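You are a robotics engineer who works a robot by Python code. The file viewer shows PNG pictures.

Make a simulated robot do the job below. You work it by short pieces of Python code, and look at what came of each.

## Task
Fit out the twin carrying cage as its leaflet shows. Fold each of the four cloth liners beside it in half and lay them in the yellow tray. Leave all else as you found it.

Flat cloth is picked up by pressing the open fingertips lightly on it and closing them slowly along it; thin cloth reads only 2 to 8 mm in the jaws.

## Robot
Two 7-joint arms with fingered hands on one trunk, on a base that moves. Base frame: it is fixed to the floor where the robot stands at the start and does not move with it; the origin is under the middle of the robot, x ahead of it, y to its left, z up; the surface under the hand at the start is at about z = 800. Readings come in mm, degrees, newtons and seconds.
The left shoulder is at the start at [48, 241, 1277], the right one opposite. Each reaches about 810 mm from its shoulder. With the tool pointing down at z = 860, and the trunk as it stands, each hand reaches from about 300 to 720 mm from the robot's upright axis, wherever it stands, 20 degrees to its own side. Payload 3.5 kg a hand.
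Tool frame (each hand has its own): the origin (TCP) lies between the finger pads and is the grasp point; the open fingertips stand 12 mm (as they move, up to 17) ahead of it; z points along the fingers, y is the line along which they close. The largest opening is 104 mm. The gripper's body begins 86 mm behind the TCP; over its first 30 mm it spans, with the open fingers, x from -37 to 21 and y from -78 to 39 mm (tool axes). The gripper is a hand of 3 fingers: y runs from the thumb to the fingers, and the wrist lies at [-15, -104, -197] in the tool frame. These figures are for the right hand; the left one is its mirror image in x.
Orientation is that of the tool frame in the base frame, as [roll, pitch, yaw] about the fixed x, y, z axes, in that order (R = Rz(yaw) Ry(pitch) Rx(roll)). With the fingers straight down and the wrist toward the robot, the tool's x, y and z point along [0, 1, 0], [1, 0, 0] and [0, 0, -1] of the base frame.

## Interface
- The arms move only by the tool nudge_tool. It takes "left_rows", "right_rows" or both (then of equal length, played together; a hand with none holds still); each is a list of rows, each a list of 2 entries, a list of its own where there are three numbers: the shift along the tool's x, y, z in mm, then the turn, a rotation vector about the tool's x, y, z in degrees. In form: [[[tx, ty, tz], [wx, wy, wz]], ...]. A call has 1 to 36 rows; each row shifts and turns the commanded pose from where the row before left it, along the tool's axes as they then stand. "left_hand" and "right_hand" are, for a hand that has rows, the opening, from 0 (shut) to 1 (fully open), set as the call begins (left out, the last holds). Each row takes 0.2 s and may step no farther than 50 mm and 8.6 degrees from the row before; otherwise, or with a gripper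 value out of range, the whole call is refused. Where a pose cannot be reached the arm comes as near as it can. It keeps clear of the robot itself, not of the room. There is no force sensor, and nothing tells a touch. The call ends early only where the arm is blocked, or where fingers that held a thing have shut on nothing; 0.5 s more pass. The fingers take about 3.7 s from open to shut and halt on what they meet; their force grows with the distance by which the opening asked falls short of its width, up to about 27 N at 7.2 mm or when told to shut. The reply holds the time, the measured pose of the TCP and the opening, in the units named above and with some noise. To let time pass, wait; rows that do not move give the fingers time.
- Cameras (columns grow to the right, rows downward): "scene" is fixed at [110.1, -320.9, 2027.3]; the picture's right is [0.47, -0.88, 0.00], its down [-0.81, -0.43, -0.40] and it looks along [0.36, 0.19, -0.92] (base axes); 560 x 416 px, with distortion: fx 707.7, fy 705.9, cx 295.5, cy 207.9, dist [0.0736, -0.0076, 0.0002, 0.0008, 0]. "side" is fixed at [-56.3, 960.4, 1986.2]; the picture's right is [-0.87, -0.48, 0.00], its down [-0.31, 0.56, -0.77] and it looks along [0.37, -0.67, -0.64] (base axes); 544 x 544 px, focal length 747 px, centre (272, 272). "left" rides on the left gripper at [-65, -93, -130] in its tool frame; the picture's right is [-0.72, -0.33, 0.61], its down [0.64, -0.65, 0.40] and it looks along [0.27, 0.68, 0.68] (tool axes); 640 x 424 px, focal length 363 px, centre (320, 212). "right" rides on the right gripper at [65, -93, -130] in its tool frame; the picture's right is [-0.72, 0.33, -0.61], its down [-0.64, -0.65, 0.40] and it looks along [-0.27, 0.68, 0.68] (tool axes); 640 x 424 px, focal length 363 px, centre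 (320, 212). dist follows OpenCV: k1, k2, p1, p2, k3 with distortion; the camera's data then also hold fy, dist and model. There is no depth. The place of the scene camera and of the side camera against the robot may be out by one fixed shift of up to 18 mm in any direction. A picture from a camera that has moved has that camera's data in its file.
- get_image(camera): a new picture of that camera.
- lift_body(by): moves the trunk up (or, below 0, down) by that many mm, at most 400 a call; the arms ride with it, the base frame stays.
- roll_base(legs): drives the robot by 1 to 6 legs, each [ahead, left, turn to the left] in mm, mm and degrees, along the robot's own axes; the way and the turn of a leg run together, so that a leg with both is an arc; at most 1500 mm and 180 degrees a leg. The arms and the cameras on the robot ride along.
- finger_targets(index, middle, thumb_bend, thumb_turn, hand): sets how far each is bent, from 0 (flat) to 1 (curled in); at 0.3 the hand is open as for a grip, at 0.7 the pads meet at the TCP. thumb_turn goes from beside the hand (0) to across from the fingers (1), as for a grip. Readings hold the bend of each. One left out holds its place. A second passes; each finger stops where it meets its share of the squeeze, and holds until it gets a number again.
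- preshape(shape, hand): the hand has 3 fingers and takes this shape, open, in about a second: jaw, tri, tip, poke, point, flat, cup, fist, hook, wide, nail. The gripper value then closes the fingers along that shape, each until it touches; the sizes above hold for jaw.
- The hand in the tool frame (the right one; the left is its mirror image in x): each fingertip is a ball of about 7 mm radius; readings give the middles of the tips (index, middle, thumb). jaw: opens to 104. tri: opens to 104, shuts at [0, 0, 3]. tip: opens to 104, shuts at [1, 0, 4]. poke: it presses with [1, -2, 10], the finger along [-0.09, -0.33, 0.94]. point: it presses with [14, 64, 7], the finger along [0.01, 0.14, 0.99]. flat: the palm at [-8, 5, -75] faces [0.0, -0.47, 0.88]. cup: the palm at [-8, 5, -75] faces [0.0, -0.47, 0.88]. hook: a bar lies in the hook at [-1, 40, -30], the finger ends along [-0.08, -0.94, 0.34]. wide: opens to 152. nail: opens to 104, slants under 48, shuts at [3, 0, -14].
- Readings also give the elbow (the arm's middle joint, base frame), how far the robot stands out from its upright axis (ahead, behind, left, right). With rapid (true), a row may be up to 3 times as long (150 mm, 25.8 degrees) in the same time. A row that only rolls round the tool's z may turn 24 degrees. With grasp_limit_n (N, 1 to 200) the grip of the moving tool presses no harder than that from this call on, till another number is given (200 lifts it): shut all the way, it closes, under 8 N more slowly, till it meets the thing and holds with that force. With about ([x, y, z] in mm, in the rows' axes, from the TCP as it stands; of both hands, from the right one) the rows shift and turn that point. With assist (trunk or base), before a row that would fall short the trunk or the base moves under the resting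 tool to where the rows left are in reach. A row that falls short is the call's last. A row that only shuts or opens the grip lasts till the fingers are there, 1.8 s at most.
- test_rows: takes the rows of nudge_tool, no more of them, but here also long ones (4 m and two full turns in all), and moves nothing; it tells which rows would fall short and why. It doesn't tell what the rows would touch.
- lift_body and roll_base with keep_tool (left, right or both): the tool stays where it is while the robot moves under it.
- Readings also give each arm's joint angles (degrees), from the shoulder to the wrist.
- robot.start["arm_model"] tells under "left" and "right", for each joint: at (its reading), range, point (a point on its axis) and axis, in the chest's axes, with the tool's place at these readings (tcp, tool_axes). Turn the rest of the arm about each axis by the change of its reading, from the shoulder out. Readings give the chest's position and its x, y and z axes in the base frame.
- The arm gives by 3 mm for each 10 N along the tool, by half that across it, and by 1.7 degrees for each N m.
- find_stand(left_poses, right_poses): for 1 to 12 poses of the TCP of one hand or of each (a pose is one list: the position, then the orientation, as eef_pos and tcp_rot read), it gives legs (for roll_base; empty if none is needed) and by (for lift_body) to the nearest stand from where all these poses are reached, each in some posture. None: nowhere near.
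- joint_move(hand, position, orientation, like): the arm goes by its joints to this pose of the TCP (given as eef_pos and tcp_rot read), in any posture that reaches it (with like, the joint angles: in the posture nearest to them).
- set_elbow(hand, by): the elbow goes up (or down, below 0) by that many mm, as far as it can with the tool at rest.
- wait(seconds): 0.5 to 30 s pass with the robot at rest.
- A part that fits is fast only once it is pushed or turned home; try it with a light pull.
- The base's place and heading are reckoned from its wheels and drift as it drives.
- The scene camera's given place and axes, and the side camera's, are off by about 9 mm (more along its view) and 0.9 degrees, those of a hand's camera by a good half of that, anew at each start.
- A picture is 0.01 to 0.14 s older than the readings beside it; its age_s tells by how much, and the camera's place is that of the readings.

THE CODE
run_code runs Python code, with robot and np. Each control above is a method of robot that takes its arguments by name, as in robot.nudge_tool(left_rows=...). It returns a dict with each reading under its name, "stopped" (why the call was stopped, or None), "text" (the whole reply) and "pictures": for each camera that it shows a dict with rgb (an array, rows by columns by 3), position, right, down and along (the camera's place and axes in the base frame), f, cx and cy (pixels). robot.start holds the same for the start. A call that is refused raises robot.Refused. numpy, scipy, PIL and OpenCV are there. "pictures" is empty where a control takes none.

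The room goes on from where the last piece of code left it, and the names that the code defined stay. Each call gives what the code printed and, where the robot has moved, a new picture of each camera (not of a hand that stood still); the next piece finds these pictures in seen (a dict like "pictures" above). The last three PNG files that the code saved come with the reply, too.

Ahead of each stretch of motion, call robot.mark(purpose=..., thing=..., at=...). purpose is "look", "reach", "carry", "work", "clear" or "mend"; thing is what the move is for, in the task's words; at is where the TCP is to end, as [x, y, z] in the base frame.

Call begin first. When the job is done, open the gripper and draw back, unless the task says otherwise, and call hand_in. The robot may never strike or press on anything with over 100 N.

Request:
begin()

```text
The code runs in /workdir/runs/start0.
time: 0.0
left_eef_pos: [446.5, 159.7, 1033.9]
left_tcp_rot: [180.0, 0.0, 90.0]
left_width: 103.7
left_shape: jaw
left_bend: [0.3, 0.3, 0.3, 0.97]
left_fingertips: [[-5.8, 58.4, 2.4], [10.9, 59.1, 4.0], [0.1, -59.0, 2.3]]
left_joint angles: [57.4, 41.9, -57.9, 128.3, 35.4, -97.6, 66.4]
left_elbow: [249.0, 424.0, 1144.0]
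right_eef_pos: [449.6, -299.3, 977.7]
right_tcp_rot: [180.0, 0.0, 90.0]
right_width: 103.7
right_shape: jaw
right_bend: [0.3, 0.3, 0.3, 0.97]
right_fingertips: [[5.7, 57.9, 3.0], [-11.3, 59.2, 4.8], [0.2, -58.9, 2.1]]
right_joint angles: [14.8, 32.9, -4.5, 124.1, 26.7, -91.2, 21.0]
right_elbow: [122.0, -402.0, 1032.0]
trunk travel left (down, up): [-373.0, 381.0]
robot x, y, heading: [1.0, 2.4, 0.4]
stands out: [530.0, 240.0, 500.0, 470.0]
chest position: [27.6, 0.0, 1278.4]
chest axes: [[0.9971, 0.0, -0.0767], [0.0, 1.0, 0.0], [0.0767, 0.0, 0.9971]]
at 0 s; pictures: scene, right, left, side
```

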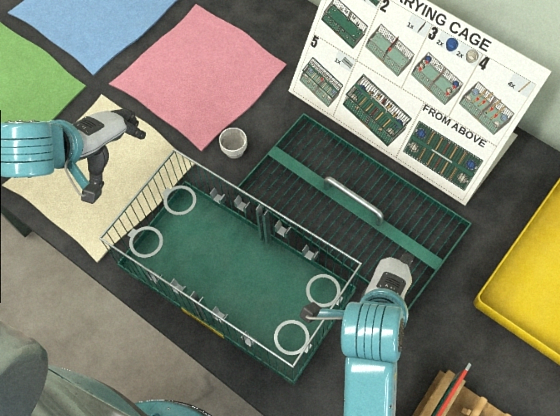

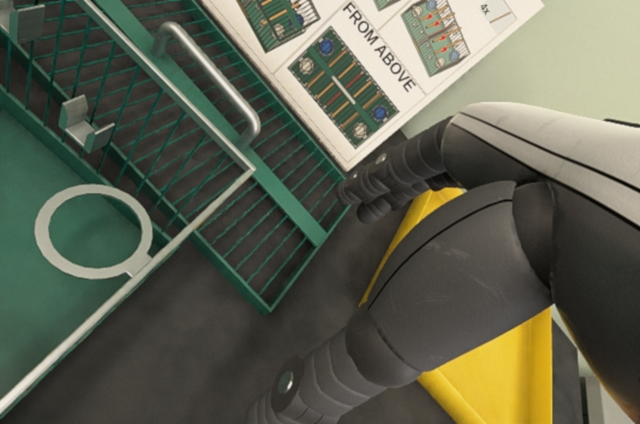

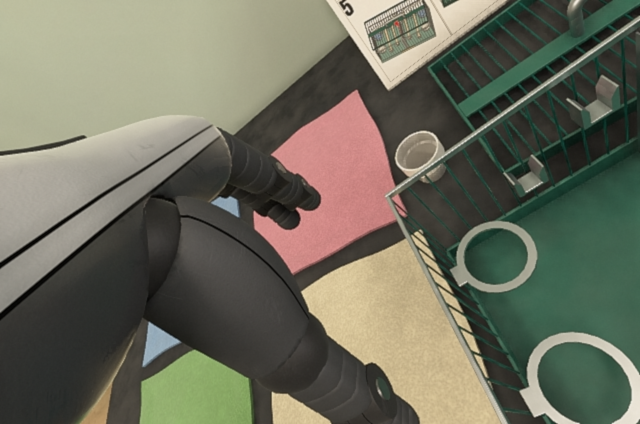

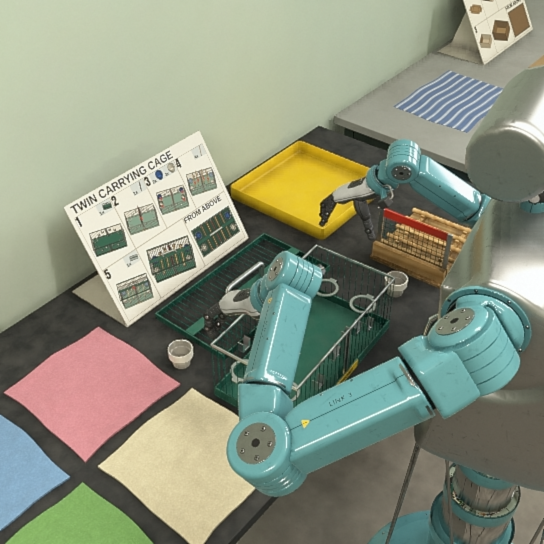

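```python
from PIL import Image
import cv2, json
st=robot.start
print(st.keys())
for k,v in st['pictures'].items():
    print(k,{kk:(vv if kk!='rgb' else vv.shape) for kk,vv in v.items()})
print(st['arm_model'])
def crop(p,box,s,name):
    im=Image.fromarray(p['rgb']).crop(box)
    im=im.resize((int(im.width*s),int(im.height*s)),Image.LANCZOS); im.save(name)
P=st['pictures']
crop(P['scene'],(280,0,560,210),4.5,'a.png')
crop(P['side'],(50,120,260,335),5,'b.png')
crop(P['right'],(220,0,560,180),4,'c.png')
```

```text
dict_keys(['stopped', 'text', 'time', 'left_eef_pos', 'left_tcp_rot', 'left_width', 'left_shape', 'left_bend', 'left_fingertips', 'left_joint angles', 'left_elbow', 'right_eef_pos', 'right_tcp_rot', 'right_width', 'right_shape', 'right_bend', 'right_fingertips', 'right_joint angles', 'right_elbow', 'trunk travel left (down, up)', 'robot x, y, heading', 'stands out', 'chest position', 'chest axes', 'pictures', 'arm_model'])
scene {'position': array([ 110.1, -320.9, 2027.3]), 'right': array([ 0.4661, -0.8847,  0.    ]), 'down': array([-0.8102, -0.4269, -0.4018]), 'along': array([ 0.3554,  0.1873, -0.9157]), 'f': 707.7, 'cx': 295.5, 'cy': 207.9, 'fy': 705.9, 'dist': array([ 0.0736, -0.0076,  0.0002,  0.0008,  0.    ]), 'model': 'radial', 'age_s': 0.082, 'rgb': (416, 560, 3)}
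right {'position': array([ 356.3, -234.5, 1107.6]), 'right': array([ 0.3268, -0.7182,  0.6143]), 'down': array([-0.6517, -0.642 , -0.4039]), 'along': array([ 0.6844, -0.2683, -0.6779]), 'f': 363.2, 'cx': 320.0, 'cy': 212.0, 'age_s': 0.018, 'rgb': (424, 640, 3)}
left {'position': array([ 352. ,   94.8, 1163.8]), 'right': array([-0.325 , -0.7195, -0.6138]), 'down': array([-0.6534,  0.64  , -0.4042]), 'along': array([ 0.6836,  0.2696, -0.6781]), 'f': 363.2, 'cx': 320.0, 'cy': 212.0, 'age_s': 0.04, 'rgb': (424, 640, 3)}
side {'position': array([ -56.3,  960.4, 1986.2]), 'right': array([-0.8746, -0.4849,  0.    ]), 'down': array([-0.3106,  0.5603, -0.7678]), 'along': array([ 0.3723, -0.6715, -0.6407]), 'f': 747.3, 'cx': 272.0, 'cy': 272.0, 'age_s': 0.034, 'rgb': (544, 544, 3)}
{'left': {'at': [57.37, 41.88, -57.86, 128.29, 35.44, -97.62, 66.42], 'range': [[-66.0, 170.0], [-23.0, 147.0], [-147.0, 147.0], [2.0, 144.0], [-164.0, 164.0], [-115.0, 115.0], [-172.0, 172.0]], 'point': [[20.0, 173.5, 0.0], [20.0, 240.5, 0.0], [76.7, 300.9, -36.3], [231.0, 423.8, -117.0], [277.5, 346.6, -91.3], [317.3, 174.7, -22.9], [353.6, 174.7, -64.2]], 'axis': [[0.0, -1.0, 0.0], [0.5392, 0.0, 0.8421], [-0.627, -0.6676, 0.4015], [-0.1575, -0.3961, -0.9046], [-0.2102, 0.9085, -0.3612], [-0.6878, -0.4, -0.6058], [-0.6608, -0.0005, 0.7506]], 'slides': [False, False, False, False, False, False, False], 'tcp': [436.4, 159.7, -211.7], 'tool_axes': [[-0.0003, 1.0, 0.0004], [0.9971, 0.0003, 0.076], [0.076, 0.0004, -0.9971]]}, 'right': {'at': [14.76, 32.87, -4.46, 124.14, 26.65, -91.18, 20.98], 'range': [[-66.0, 170.0], [-23.0, 147.0], [-147.0, 147.0], [2.0, 144.0], [-164.0, 164.0], [-115.0, 115.0], [-172.0, 172.0]], 'point': [[20.0, -173.5, 0.0], [20.0, -240.5, 0.0], [39.4, -289.6, -73.5], [112.5, -402.3,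 -238.8], [194.5, -382.2, -198.4], [324.6, -314.3, -78.7], [360.9, -314.4, -120.0]], 'axis': [[0.0, -1.0, 0.0], [-0.967, 0.0, -0.2547], [0.214, -0.5427, -0.8122], [-0.0626, -0.8374, 0.543], [0.6868, 0.3586, 0.6322], [0.2689, -0.9335, 0.2374], [0.661, -0.0004, -0.7504]], 'slides': [False, False, False, False, False, False, False], 'tcp': [443.7, -299.3, -267.4], 'tool_axes': [[-0.0002, 1.0, -0.0007], [0.9971, 0.0002, 0.0763], [0.0763, -0.0007, -0.9971]]}}
at 0 s; pictures: a.png, b.png, c.png
```

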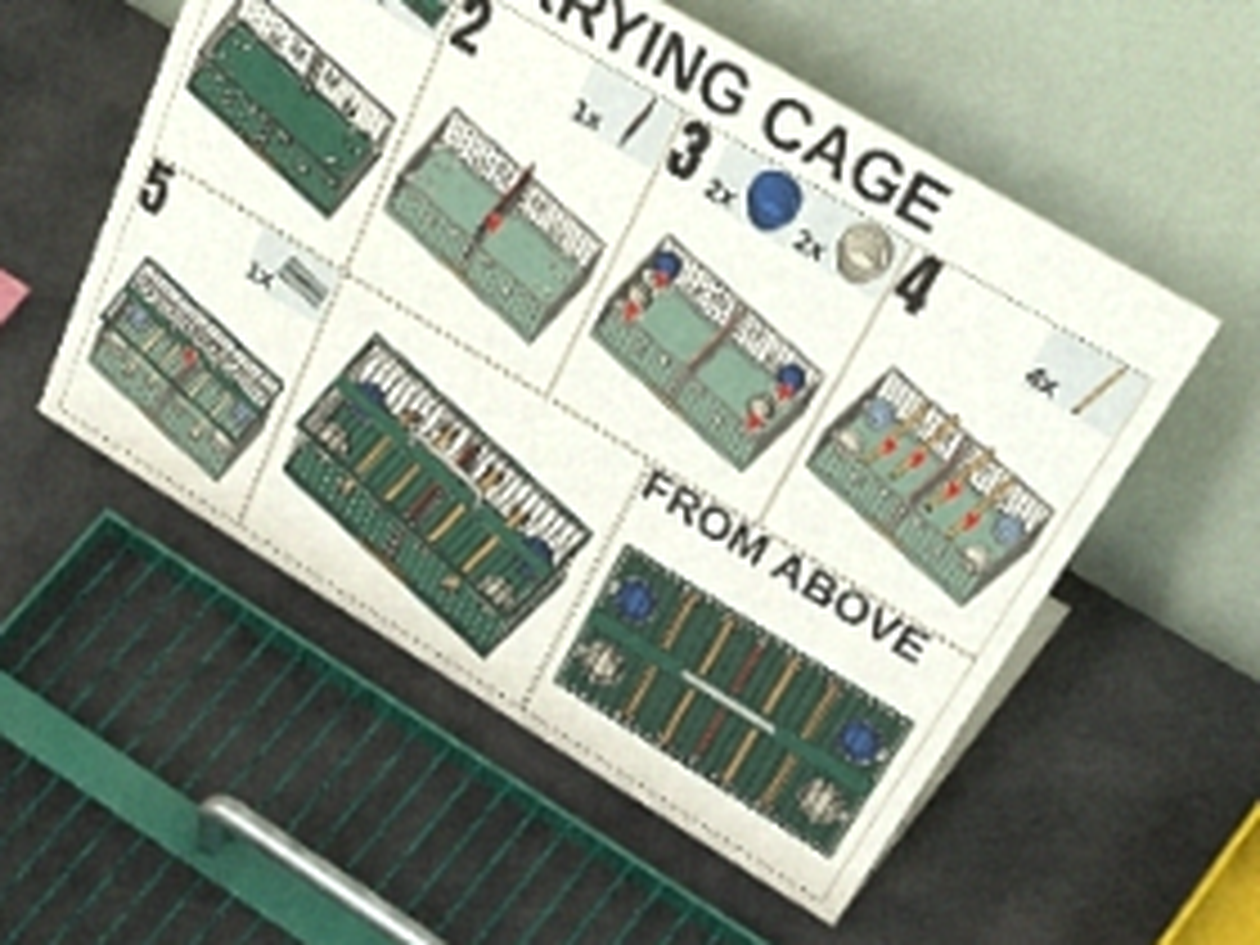

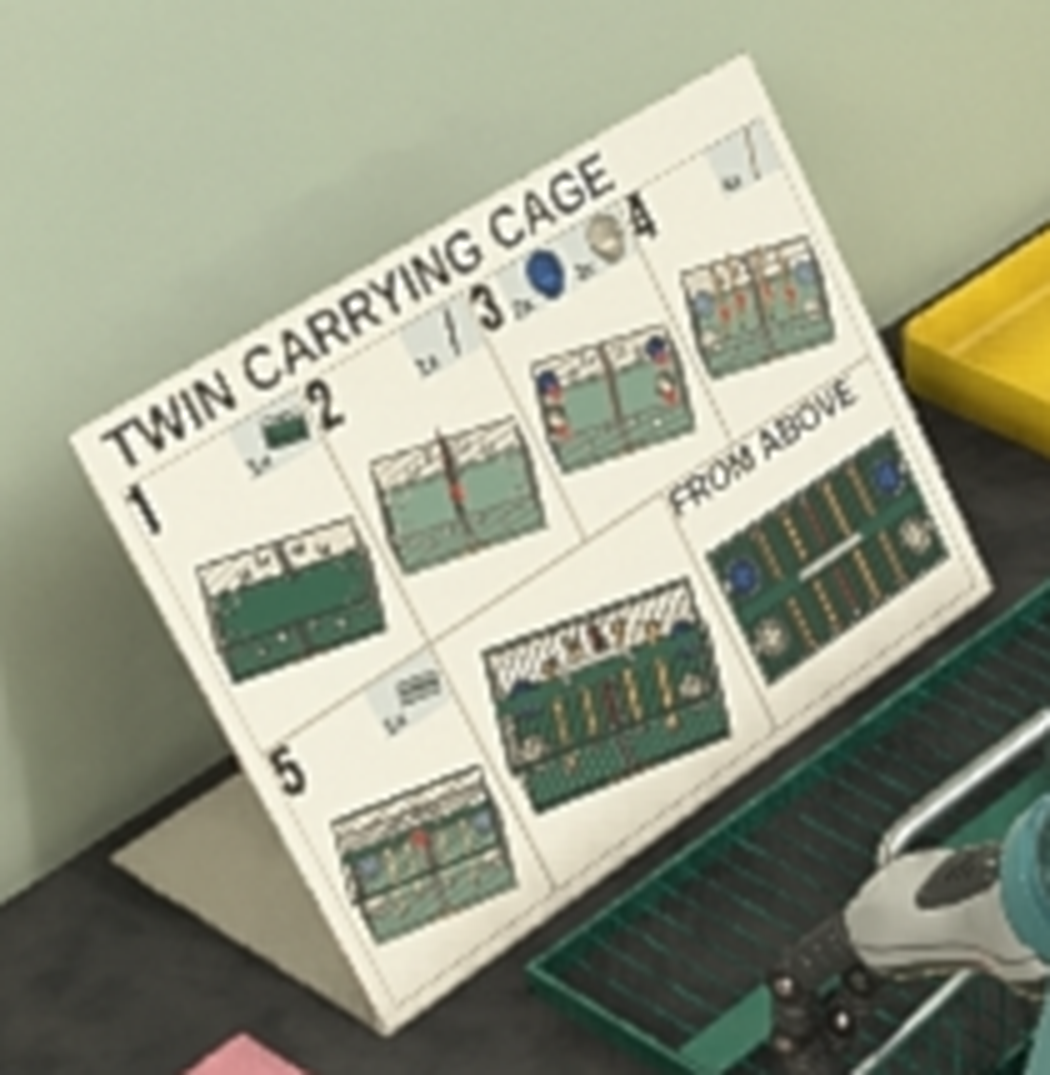

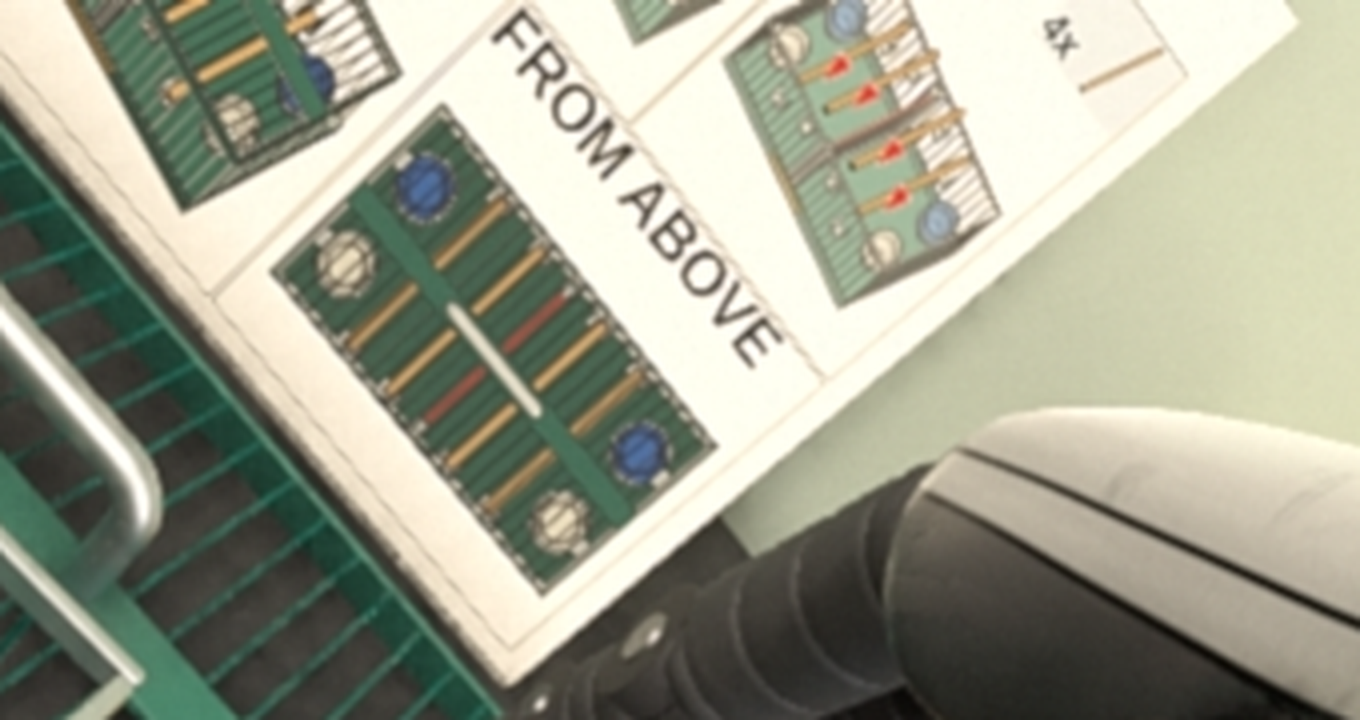

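```python
crop(P['scene'],(80,100,400,400),4,'a.png')
crop(P['side'],(290,130,510,370),5,'b.png')
crop(P['scene'],(340,250,560,416),5,'c.png')
```

```text
at 0 s; pictures: a.png, b.png, c.png
```

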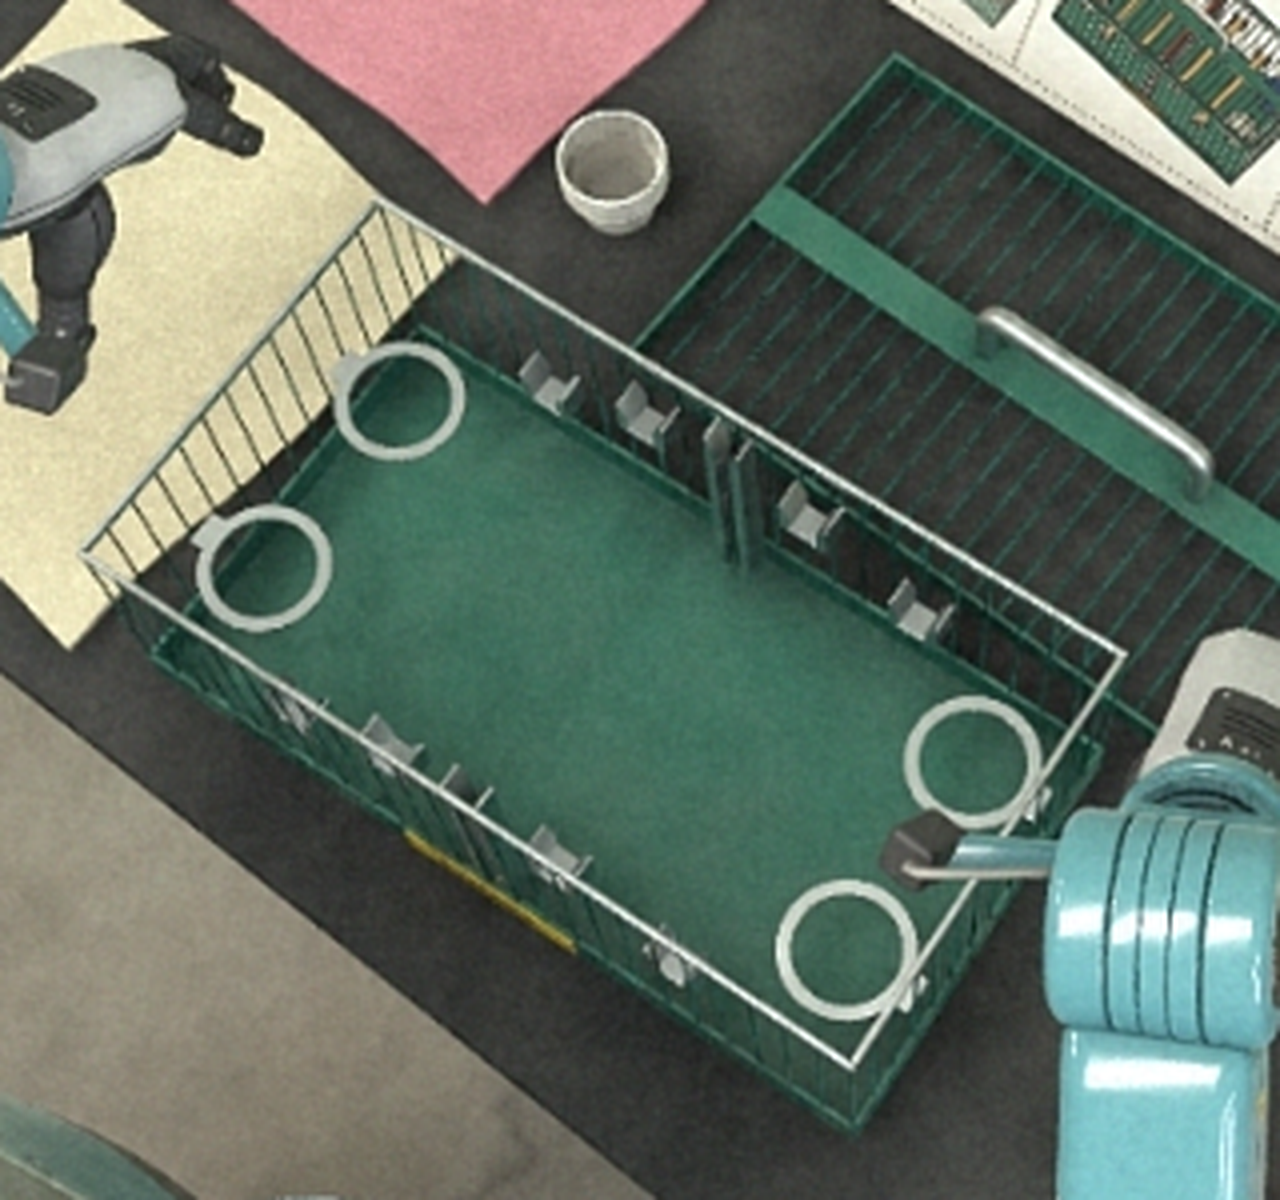

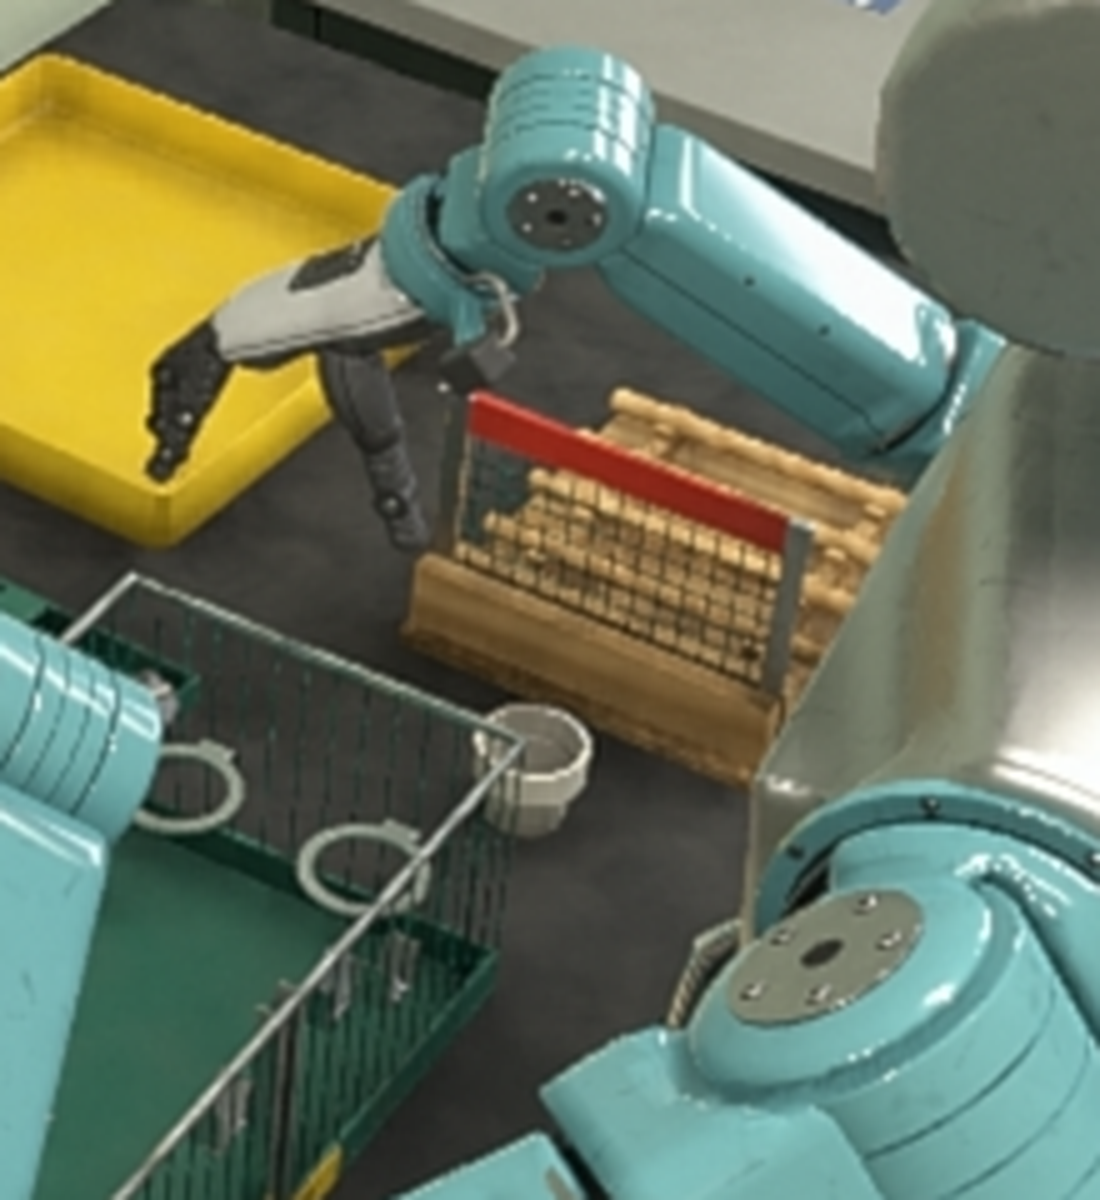

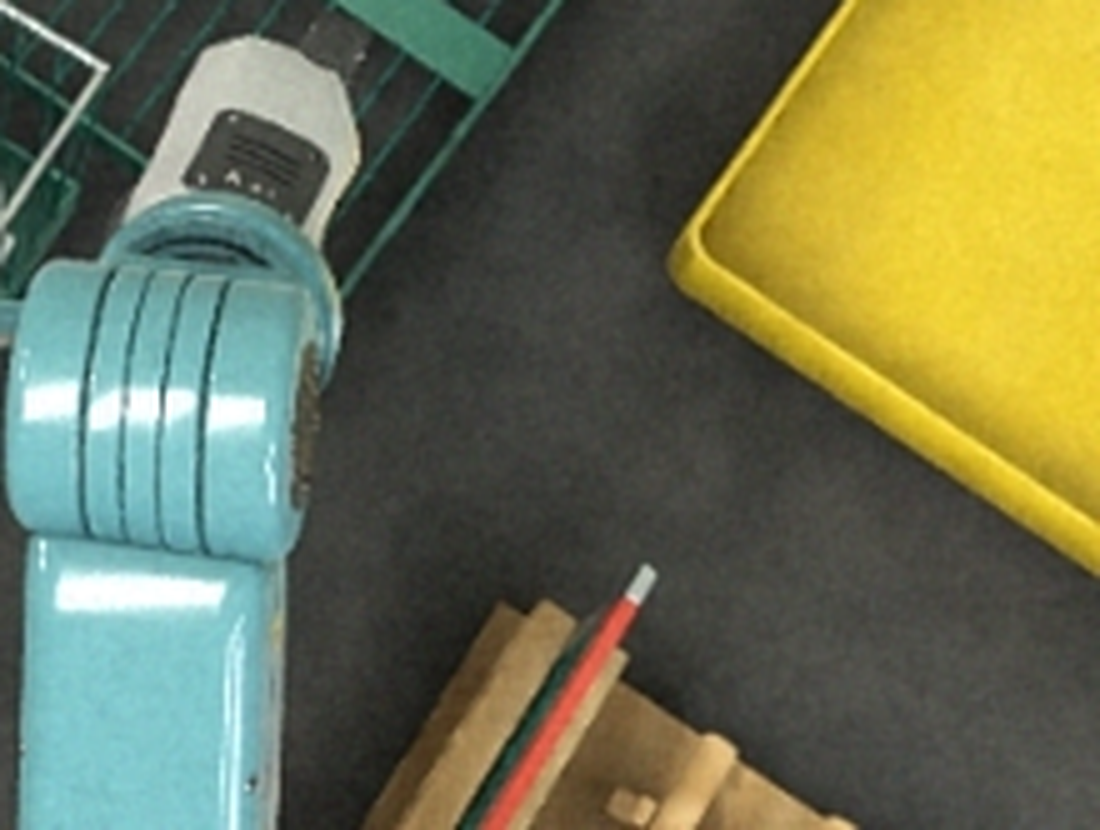

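```python
from scipy.spatial.transform import Rotation as Rot
from scipy.optimize import least_squares
from PIL import ImageDraw
def camR(p): return np.array([p['right'],p['down'],p['along']],float)
def proj(p,X):
    X=np.asarray(X,float); sh=X.shape[:-1]
    c=(X.reshape(-1,3)-p['position'])@camR(p).T
    x=c[:,0]/c[:,2]; y=c[:,1]/c[:,2]
    if 'dist' in p and p['dist'] is not None:
        k1,k2,p1,p2,k3=p['dist']; r2=x*x+y*y; k=1+k1*r2+k2*r2**2+k3*r2**3
        x,y=x*k+2*p1*x*y+p2*(r2+2*x*x), y*k+p1*(r2+2*y*y)+2*p2*x*y
    u=p['f']*x+p['cx']; v=p.get('fy',p['f'])*y+p['cy']
    u[c[:,2]<=0]=-1e4
    return np.stack([u,v],-1).reshape(sh+(2,))
def ray(p,uv):
    xd=(uv[0]-p['cx'])/p['f']; yd=(uv[1]-p['cy'])/p.get('fy',p['f']); x,y=xd,yd
    if 'dist' in p and p['dist'] is not None:
        k1,k2,p1,p2,k3=p['dist']
        for _ in range(10):
            r2=x*x+y*y; k=1+k1*r2+k2*r2**2+k3*r2**3
            x=(xd-2*p1*x*y-p2*(r2+2*x*x))/k; y=(yd-p1*(r2+2*y*y)-2*p2*x*y)/k
    d=np.array([x,y,1])@camR(p); return d/np.linalg.norm(d)
def onz(p,uv,z):
    d=ray(p,uv); return p['position']+d*(z-p['position'][2])/d[2]
def tri(*obs):
    A=np.zeros((3,3)); b=np.zeros(3)
    for p,uv in obs:
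        d=ray(p,uv); M=np.eye(3)-np.outer(d,d); A+=M; b+=M@p['position']
    X=np.linalg.solve(A,b)
    return X,[np.round(proj(p,X)-uv,1) for p,uv in obs]
def ortho(p,z,xr,yr,s,name=None,grid=50):
    # picture: up = +x, right = -y
    xs=np.arange(xr[1],xr[0],-1/s); ys=np.arange(yr[1],yr[0],-1/s)
    Xg,Yg=np.meshgrid(xs,ys,indexing='ij')
    uv=proj(p,np.stack([Xg,Yg,np.full_like(Xg,z)],-1)).astype(np.float32)
    im=cv2.remap(p['rgb'],uv[...,0]-0.5,uv[...,1]-0.5,cv2.INTER_CUBIC)
    I=Image.fromarray(im)
    if grid:
        d=ImageDraw.Draw(I,'RGBA')
        for x in range(int(np.ceil(xr[0]/grid))*grid,int(xr[1])+1,grid):
            r=(xr[1]-x)*s; d.line([(0,r),(I.width,r)],fill=(0,255,255,70)); d.text((2,r),str(x),fill=(255,255,0))
        for y in range(int(np.ceil(yr[0]/grid))*grid,int(yr[1])+1,grid):
            c=(yr[1]-y)*s; d.line([(c,0),(c,I.height)],fill=(0,255,255,70)); d.text((c+2,2),str(y),fill=(255,255,0))
    if name: I.save(name)
    return I
ortho(P['scene'],800,(150,1100),(-950,700),0.9,'a.png',100)
ortho(P['side'],800,(100,1100),(-1100,800),0.8,'b.png',100)
crop(P['left'],(0,0,640,424),2.2,'c.png')
```

```text
at 0 s; pictures: a.png, b.png, c.png
```

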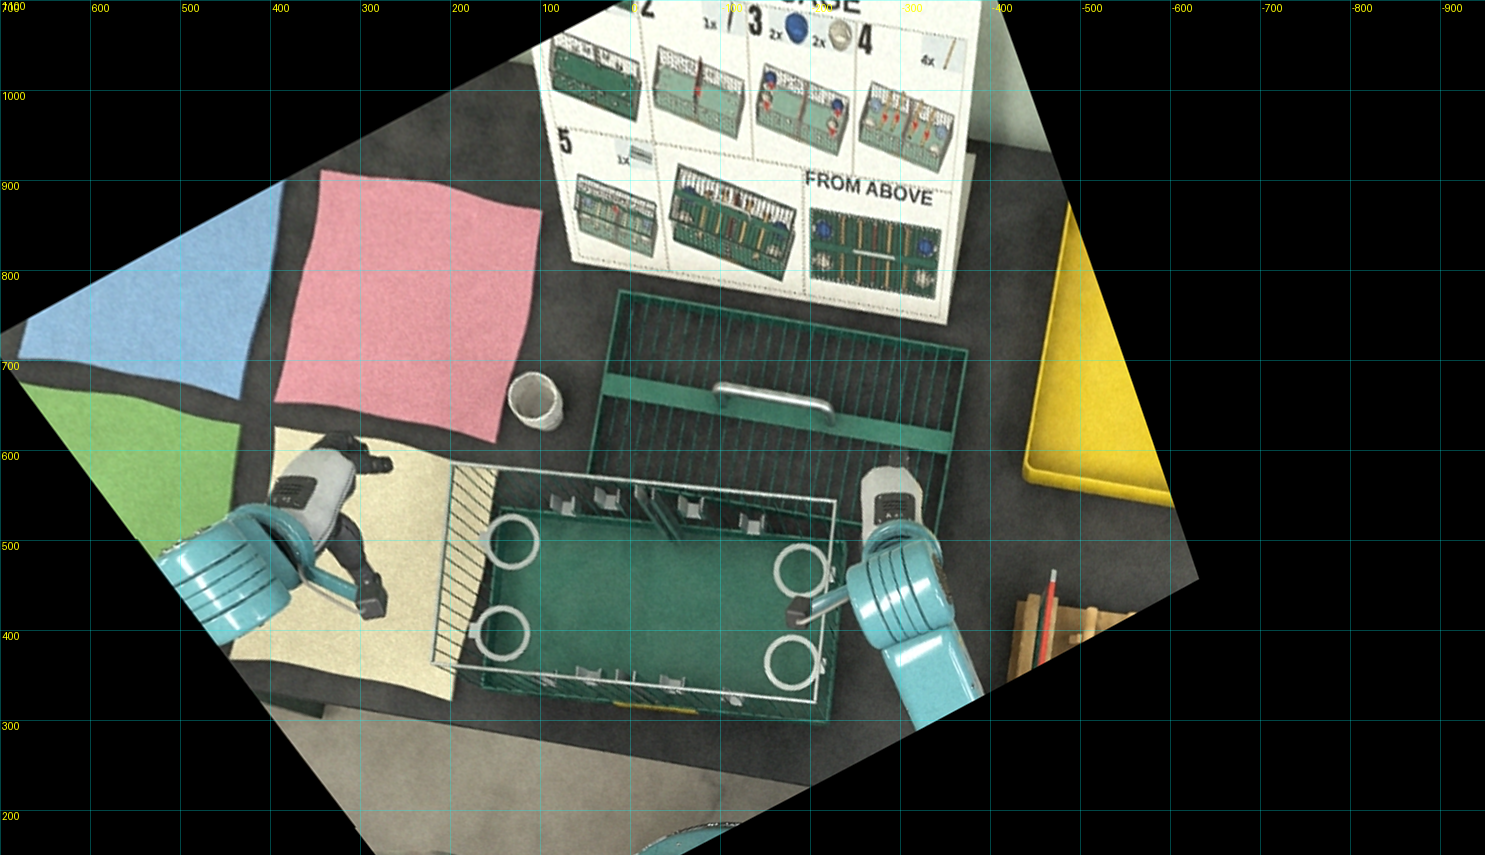

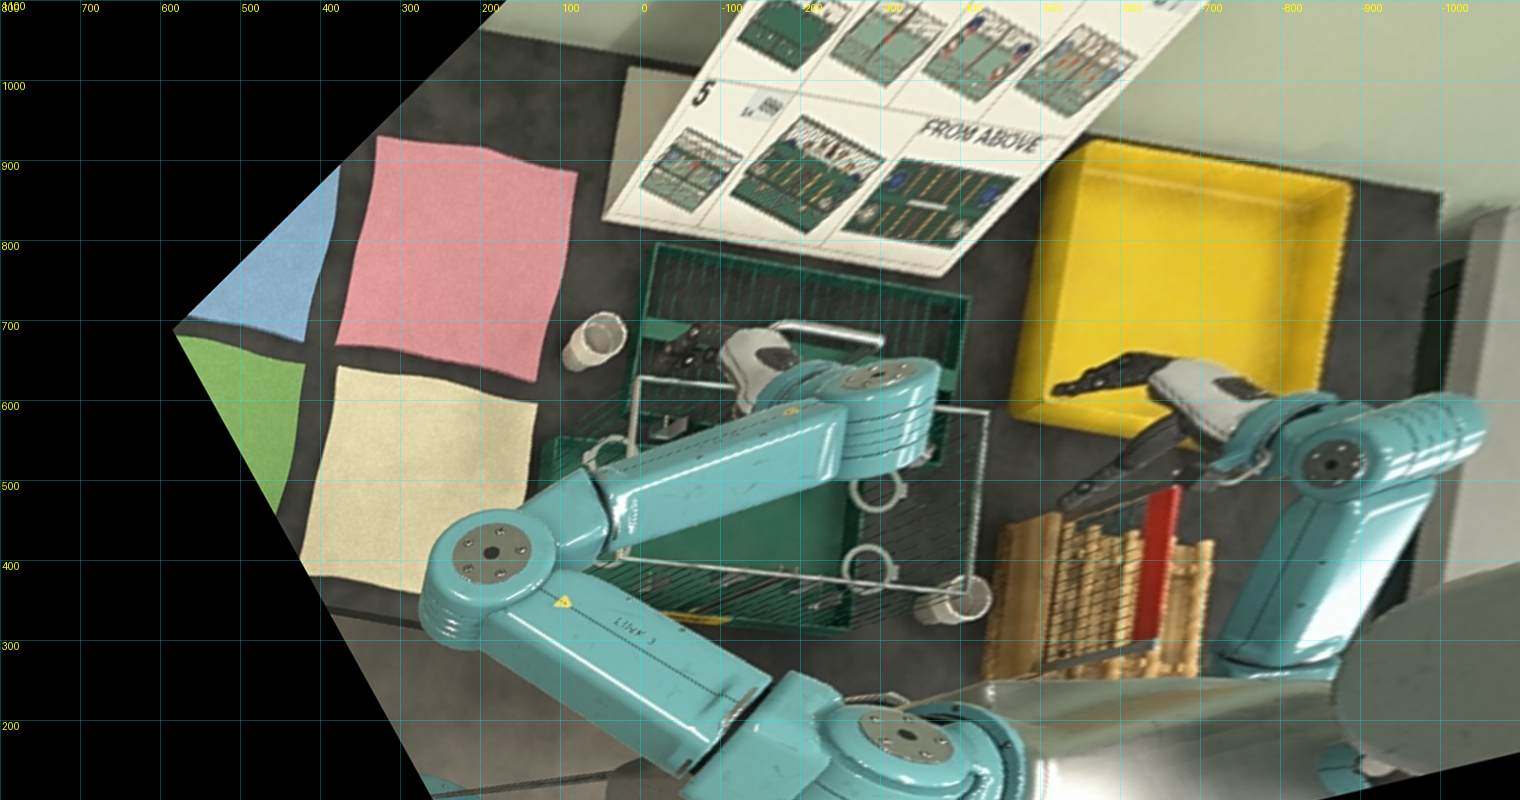

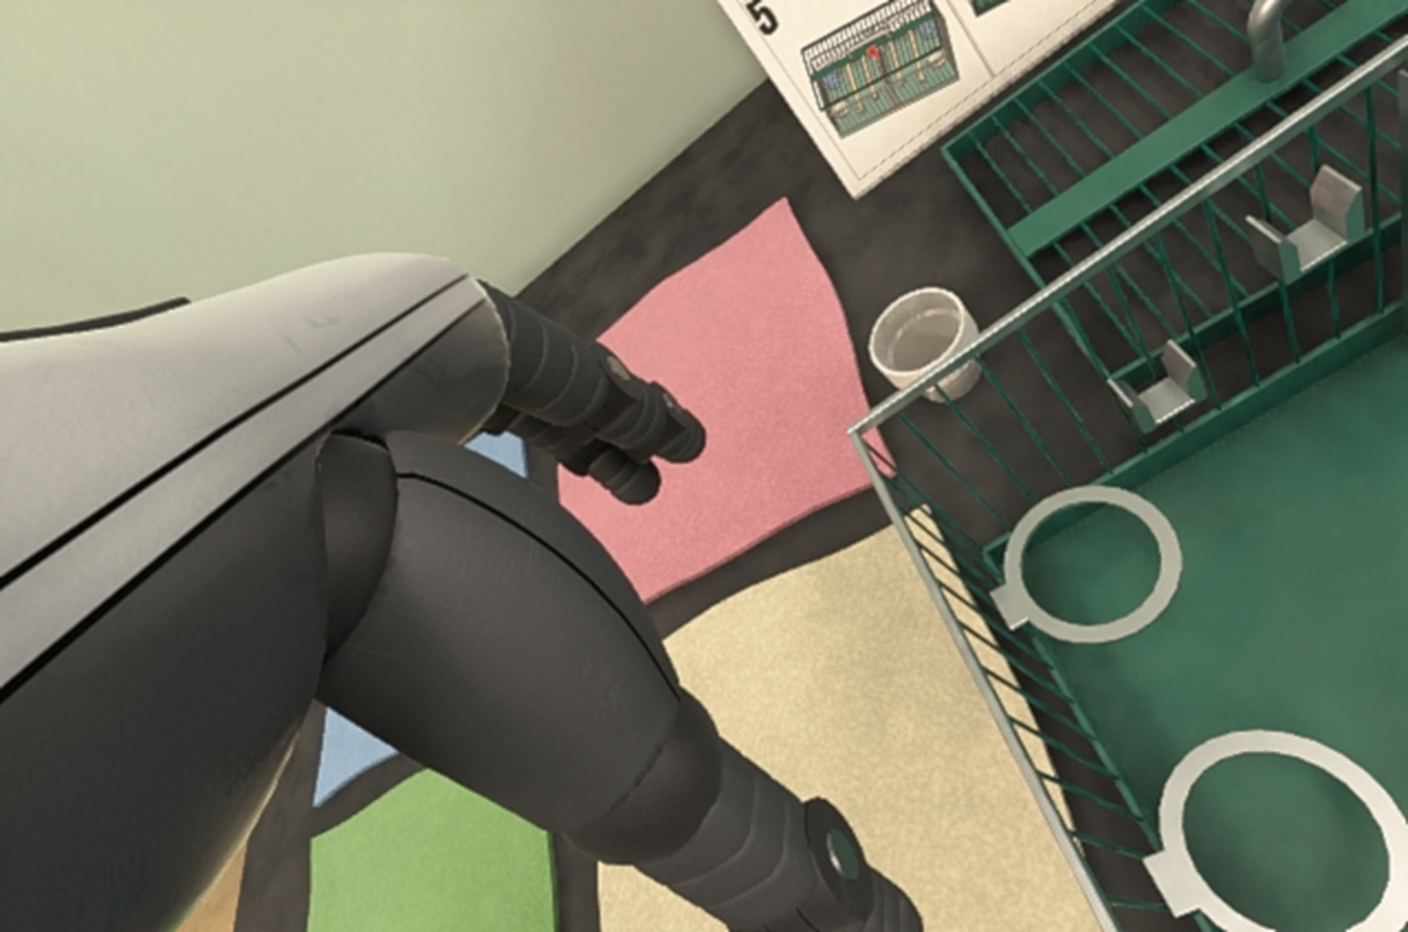

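```python
crop(P['side'],(380,0,544,330),4,'a.png')
crop(P['right'],(0,0,640,424),2.2,'b.png')
crop(P['side'],(0,0,544,544),2.4,'c.png')
print(onz(P['left'],(100,400),800), onz(P['left'],(110,380),800))
```

```text
[734.65609534 826.38245832 800.        ] [757.95122817 794.80811327 800.        ]
at 0 s; pictures: a.png, b.png, c.png
```

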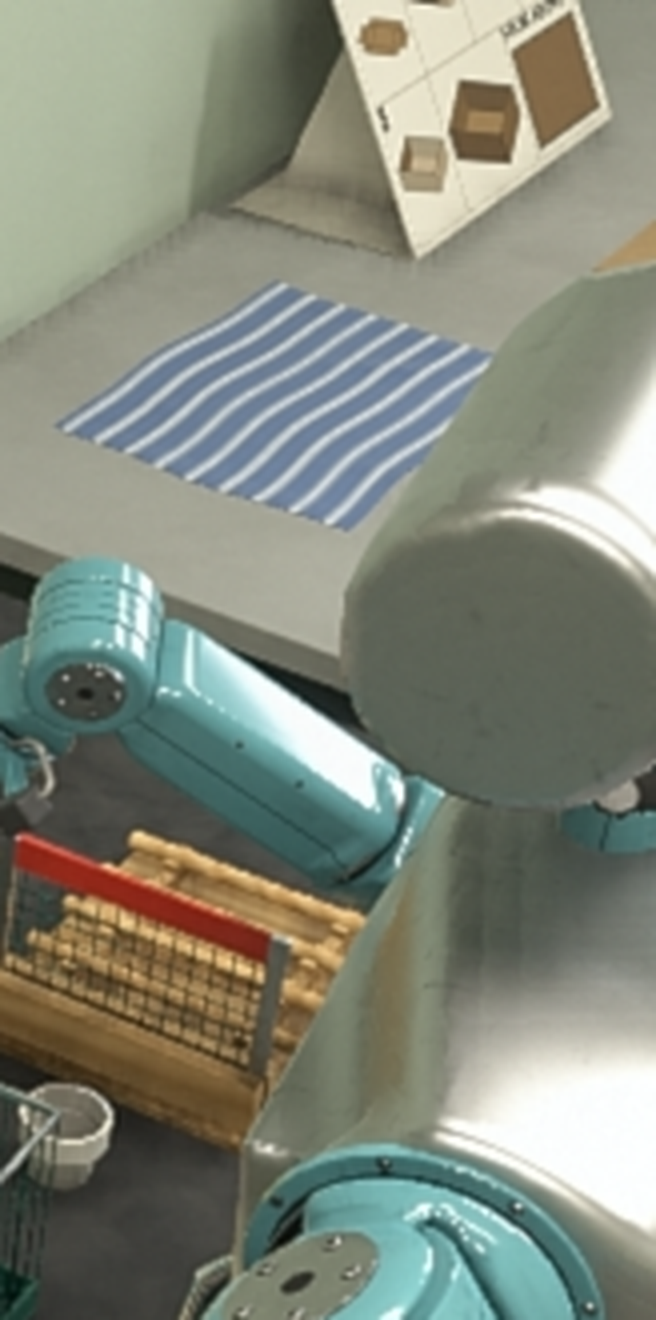

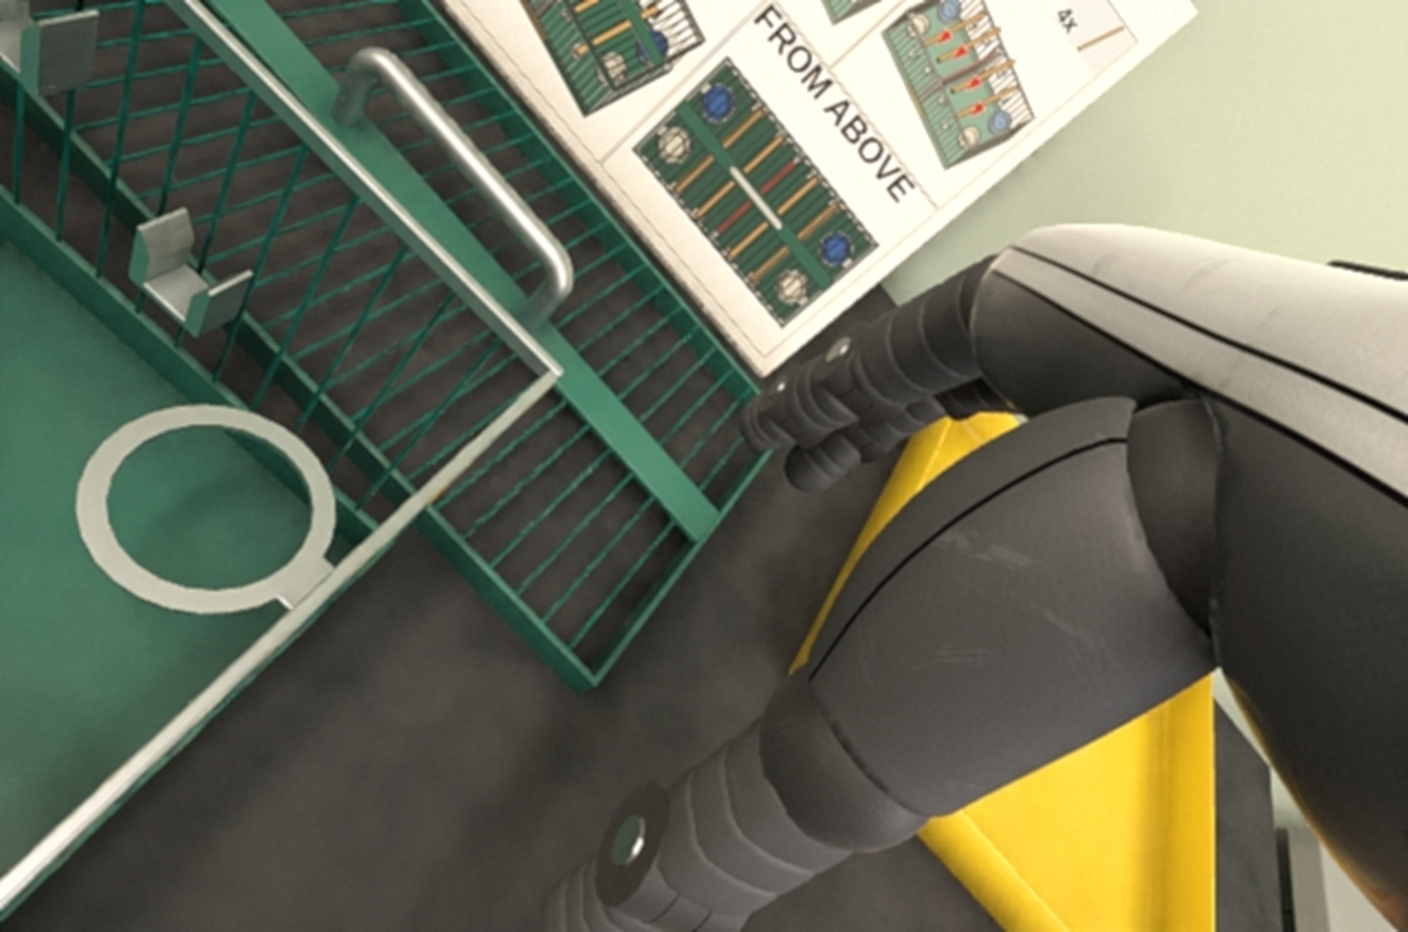

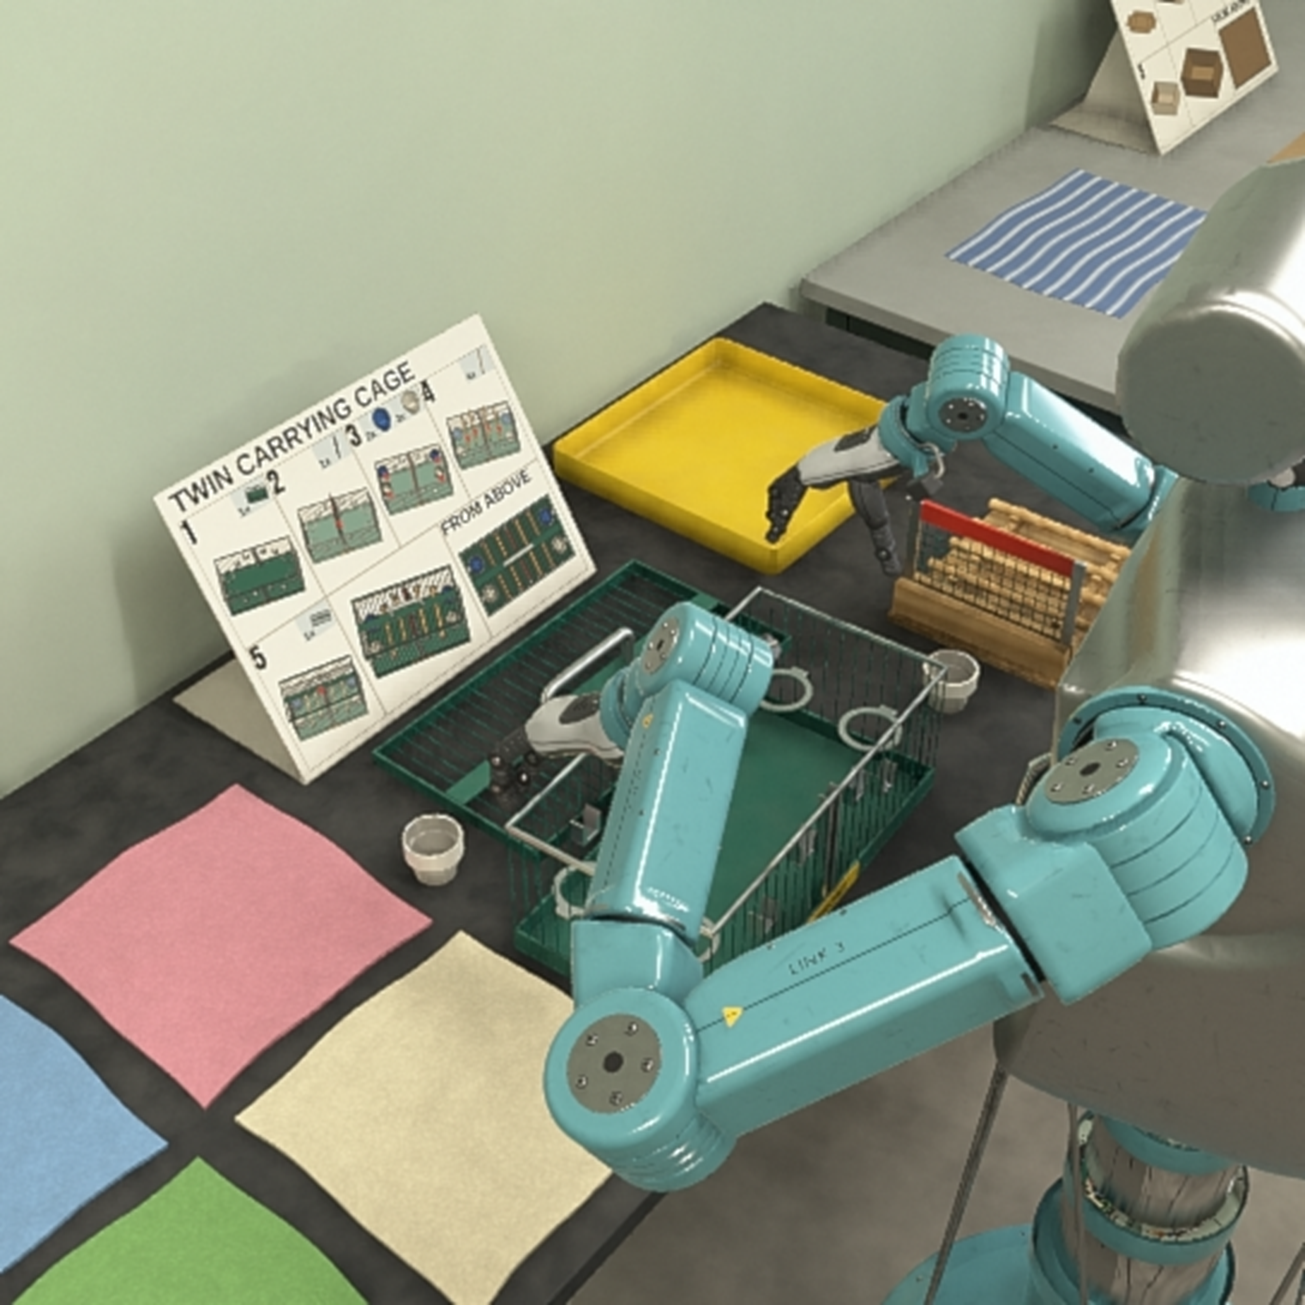

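```python
r=robot.get_image(camera='scene')
print({k:v for k,v in r.items() if k!='pictures'})
def avg(cam,n=6):
    ims=[]
    for i in range(n):
        r=robot.get_image(camera=cam); p=r['pictures'][cam]; ims.append(p['rgb'].astype(np.float32))
    p=dict(p); p['rgb']=np.clip(np.mean(ims,0)+0.5,0,255).astype(np.uint8); p['cam']=cam
    return p,r
A={}
for c in ['scene','side','left','right']:
    A[c],r=avg(c,6)
    print(c,A[c]['position'],r.get('time'))
def gcrop(p,box,s,name=None,step=10,pts=None,gamma=1.0):
    im=Image.fromarray(p['rgb']).crop(box)
    if gamma!=1: im=im.point(lambda v:int(255*(v/255)**gamma))
    im=im.resize((int(im.width*s),int(im.height*s)),Image.BICUBIC)
    d=ImageDraw.Draw(im,'RGBA')
    if step:
        for u in range(int(np.ceil(box[0]/step))*step,box[2],step):
            d.line([((u-box[0])*s,0),((u-box[0])*s,6)],fill=(255,255,0,255)); d.text(((u-box[0])*s+2,6),str(u),fill=(255,255,0))
        for v in range(int(np.ceil(box[1]/step))*step,box[3],step):
            d.line([(0,(v-box[1])*s),(6,(v-box[1])*s)],fill=(255,255,0,255)); d.text((8,(v-box[1])*s-4),str(v),fill=(255,255,0))
    if pts is not None:
        for q in pts:
            x=(q[0]-box[0])*s;y=(q[1]-box[1])*s
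            d.ellipse([x-1.5,y-1.5,x+1.5,y+1.5],fill=(255,0,255,255))
    if name: im.save(name)
    return im
gcrop(A['scene'],(90,130,380,390),5,'a.png',gamma=0.8)
gcrop(A['side'],(340,170,500,320),8,'b.png',gamma=0.8)
```

```text
{'stopped': None, 'text': 'taken', 'taken': ''}
scene [ 110.1 -320.9 2027.3] None
side [ -56.3  960.4 1986.2] None
left [ 352.    94.8 1163.8] None
right [ 356.3 -234.5 1107.6] None
at 0 s; pictures: a.png, b.png
```

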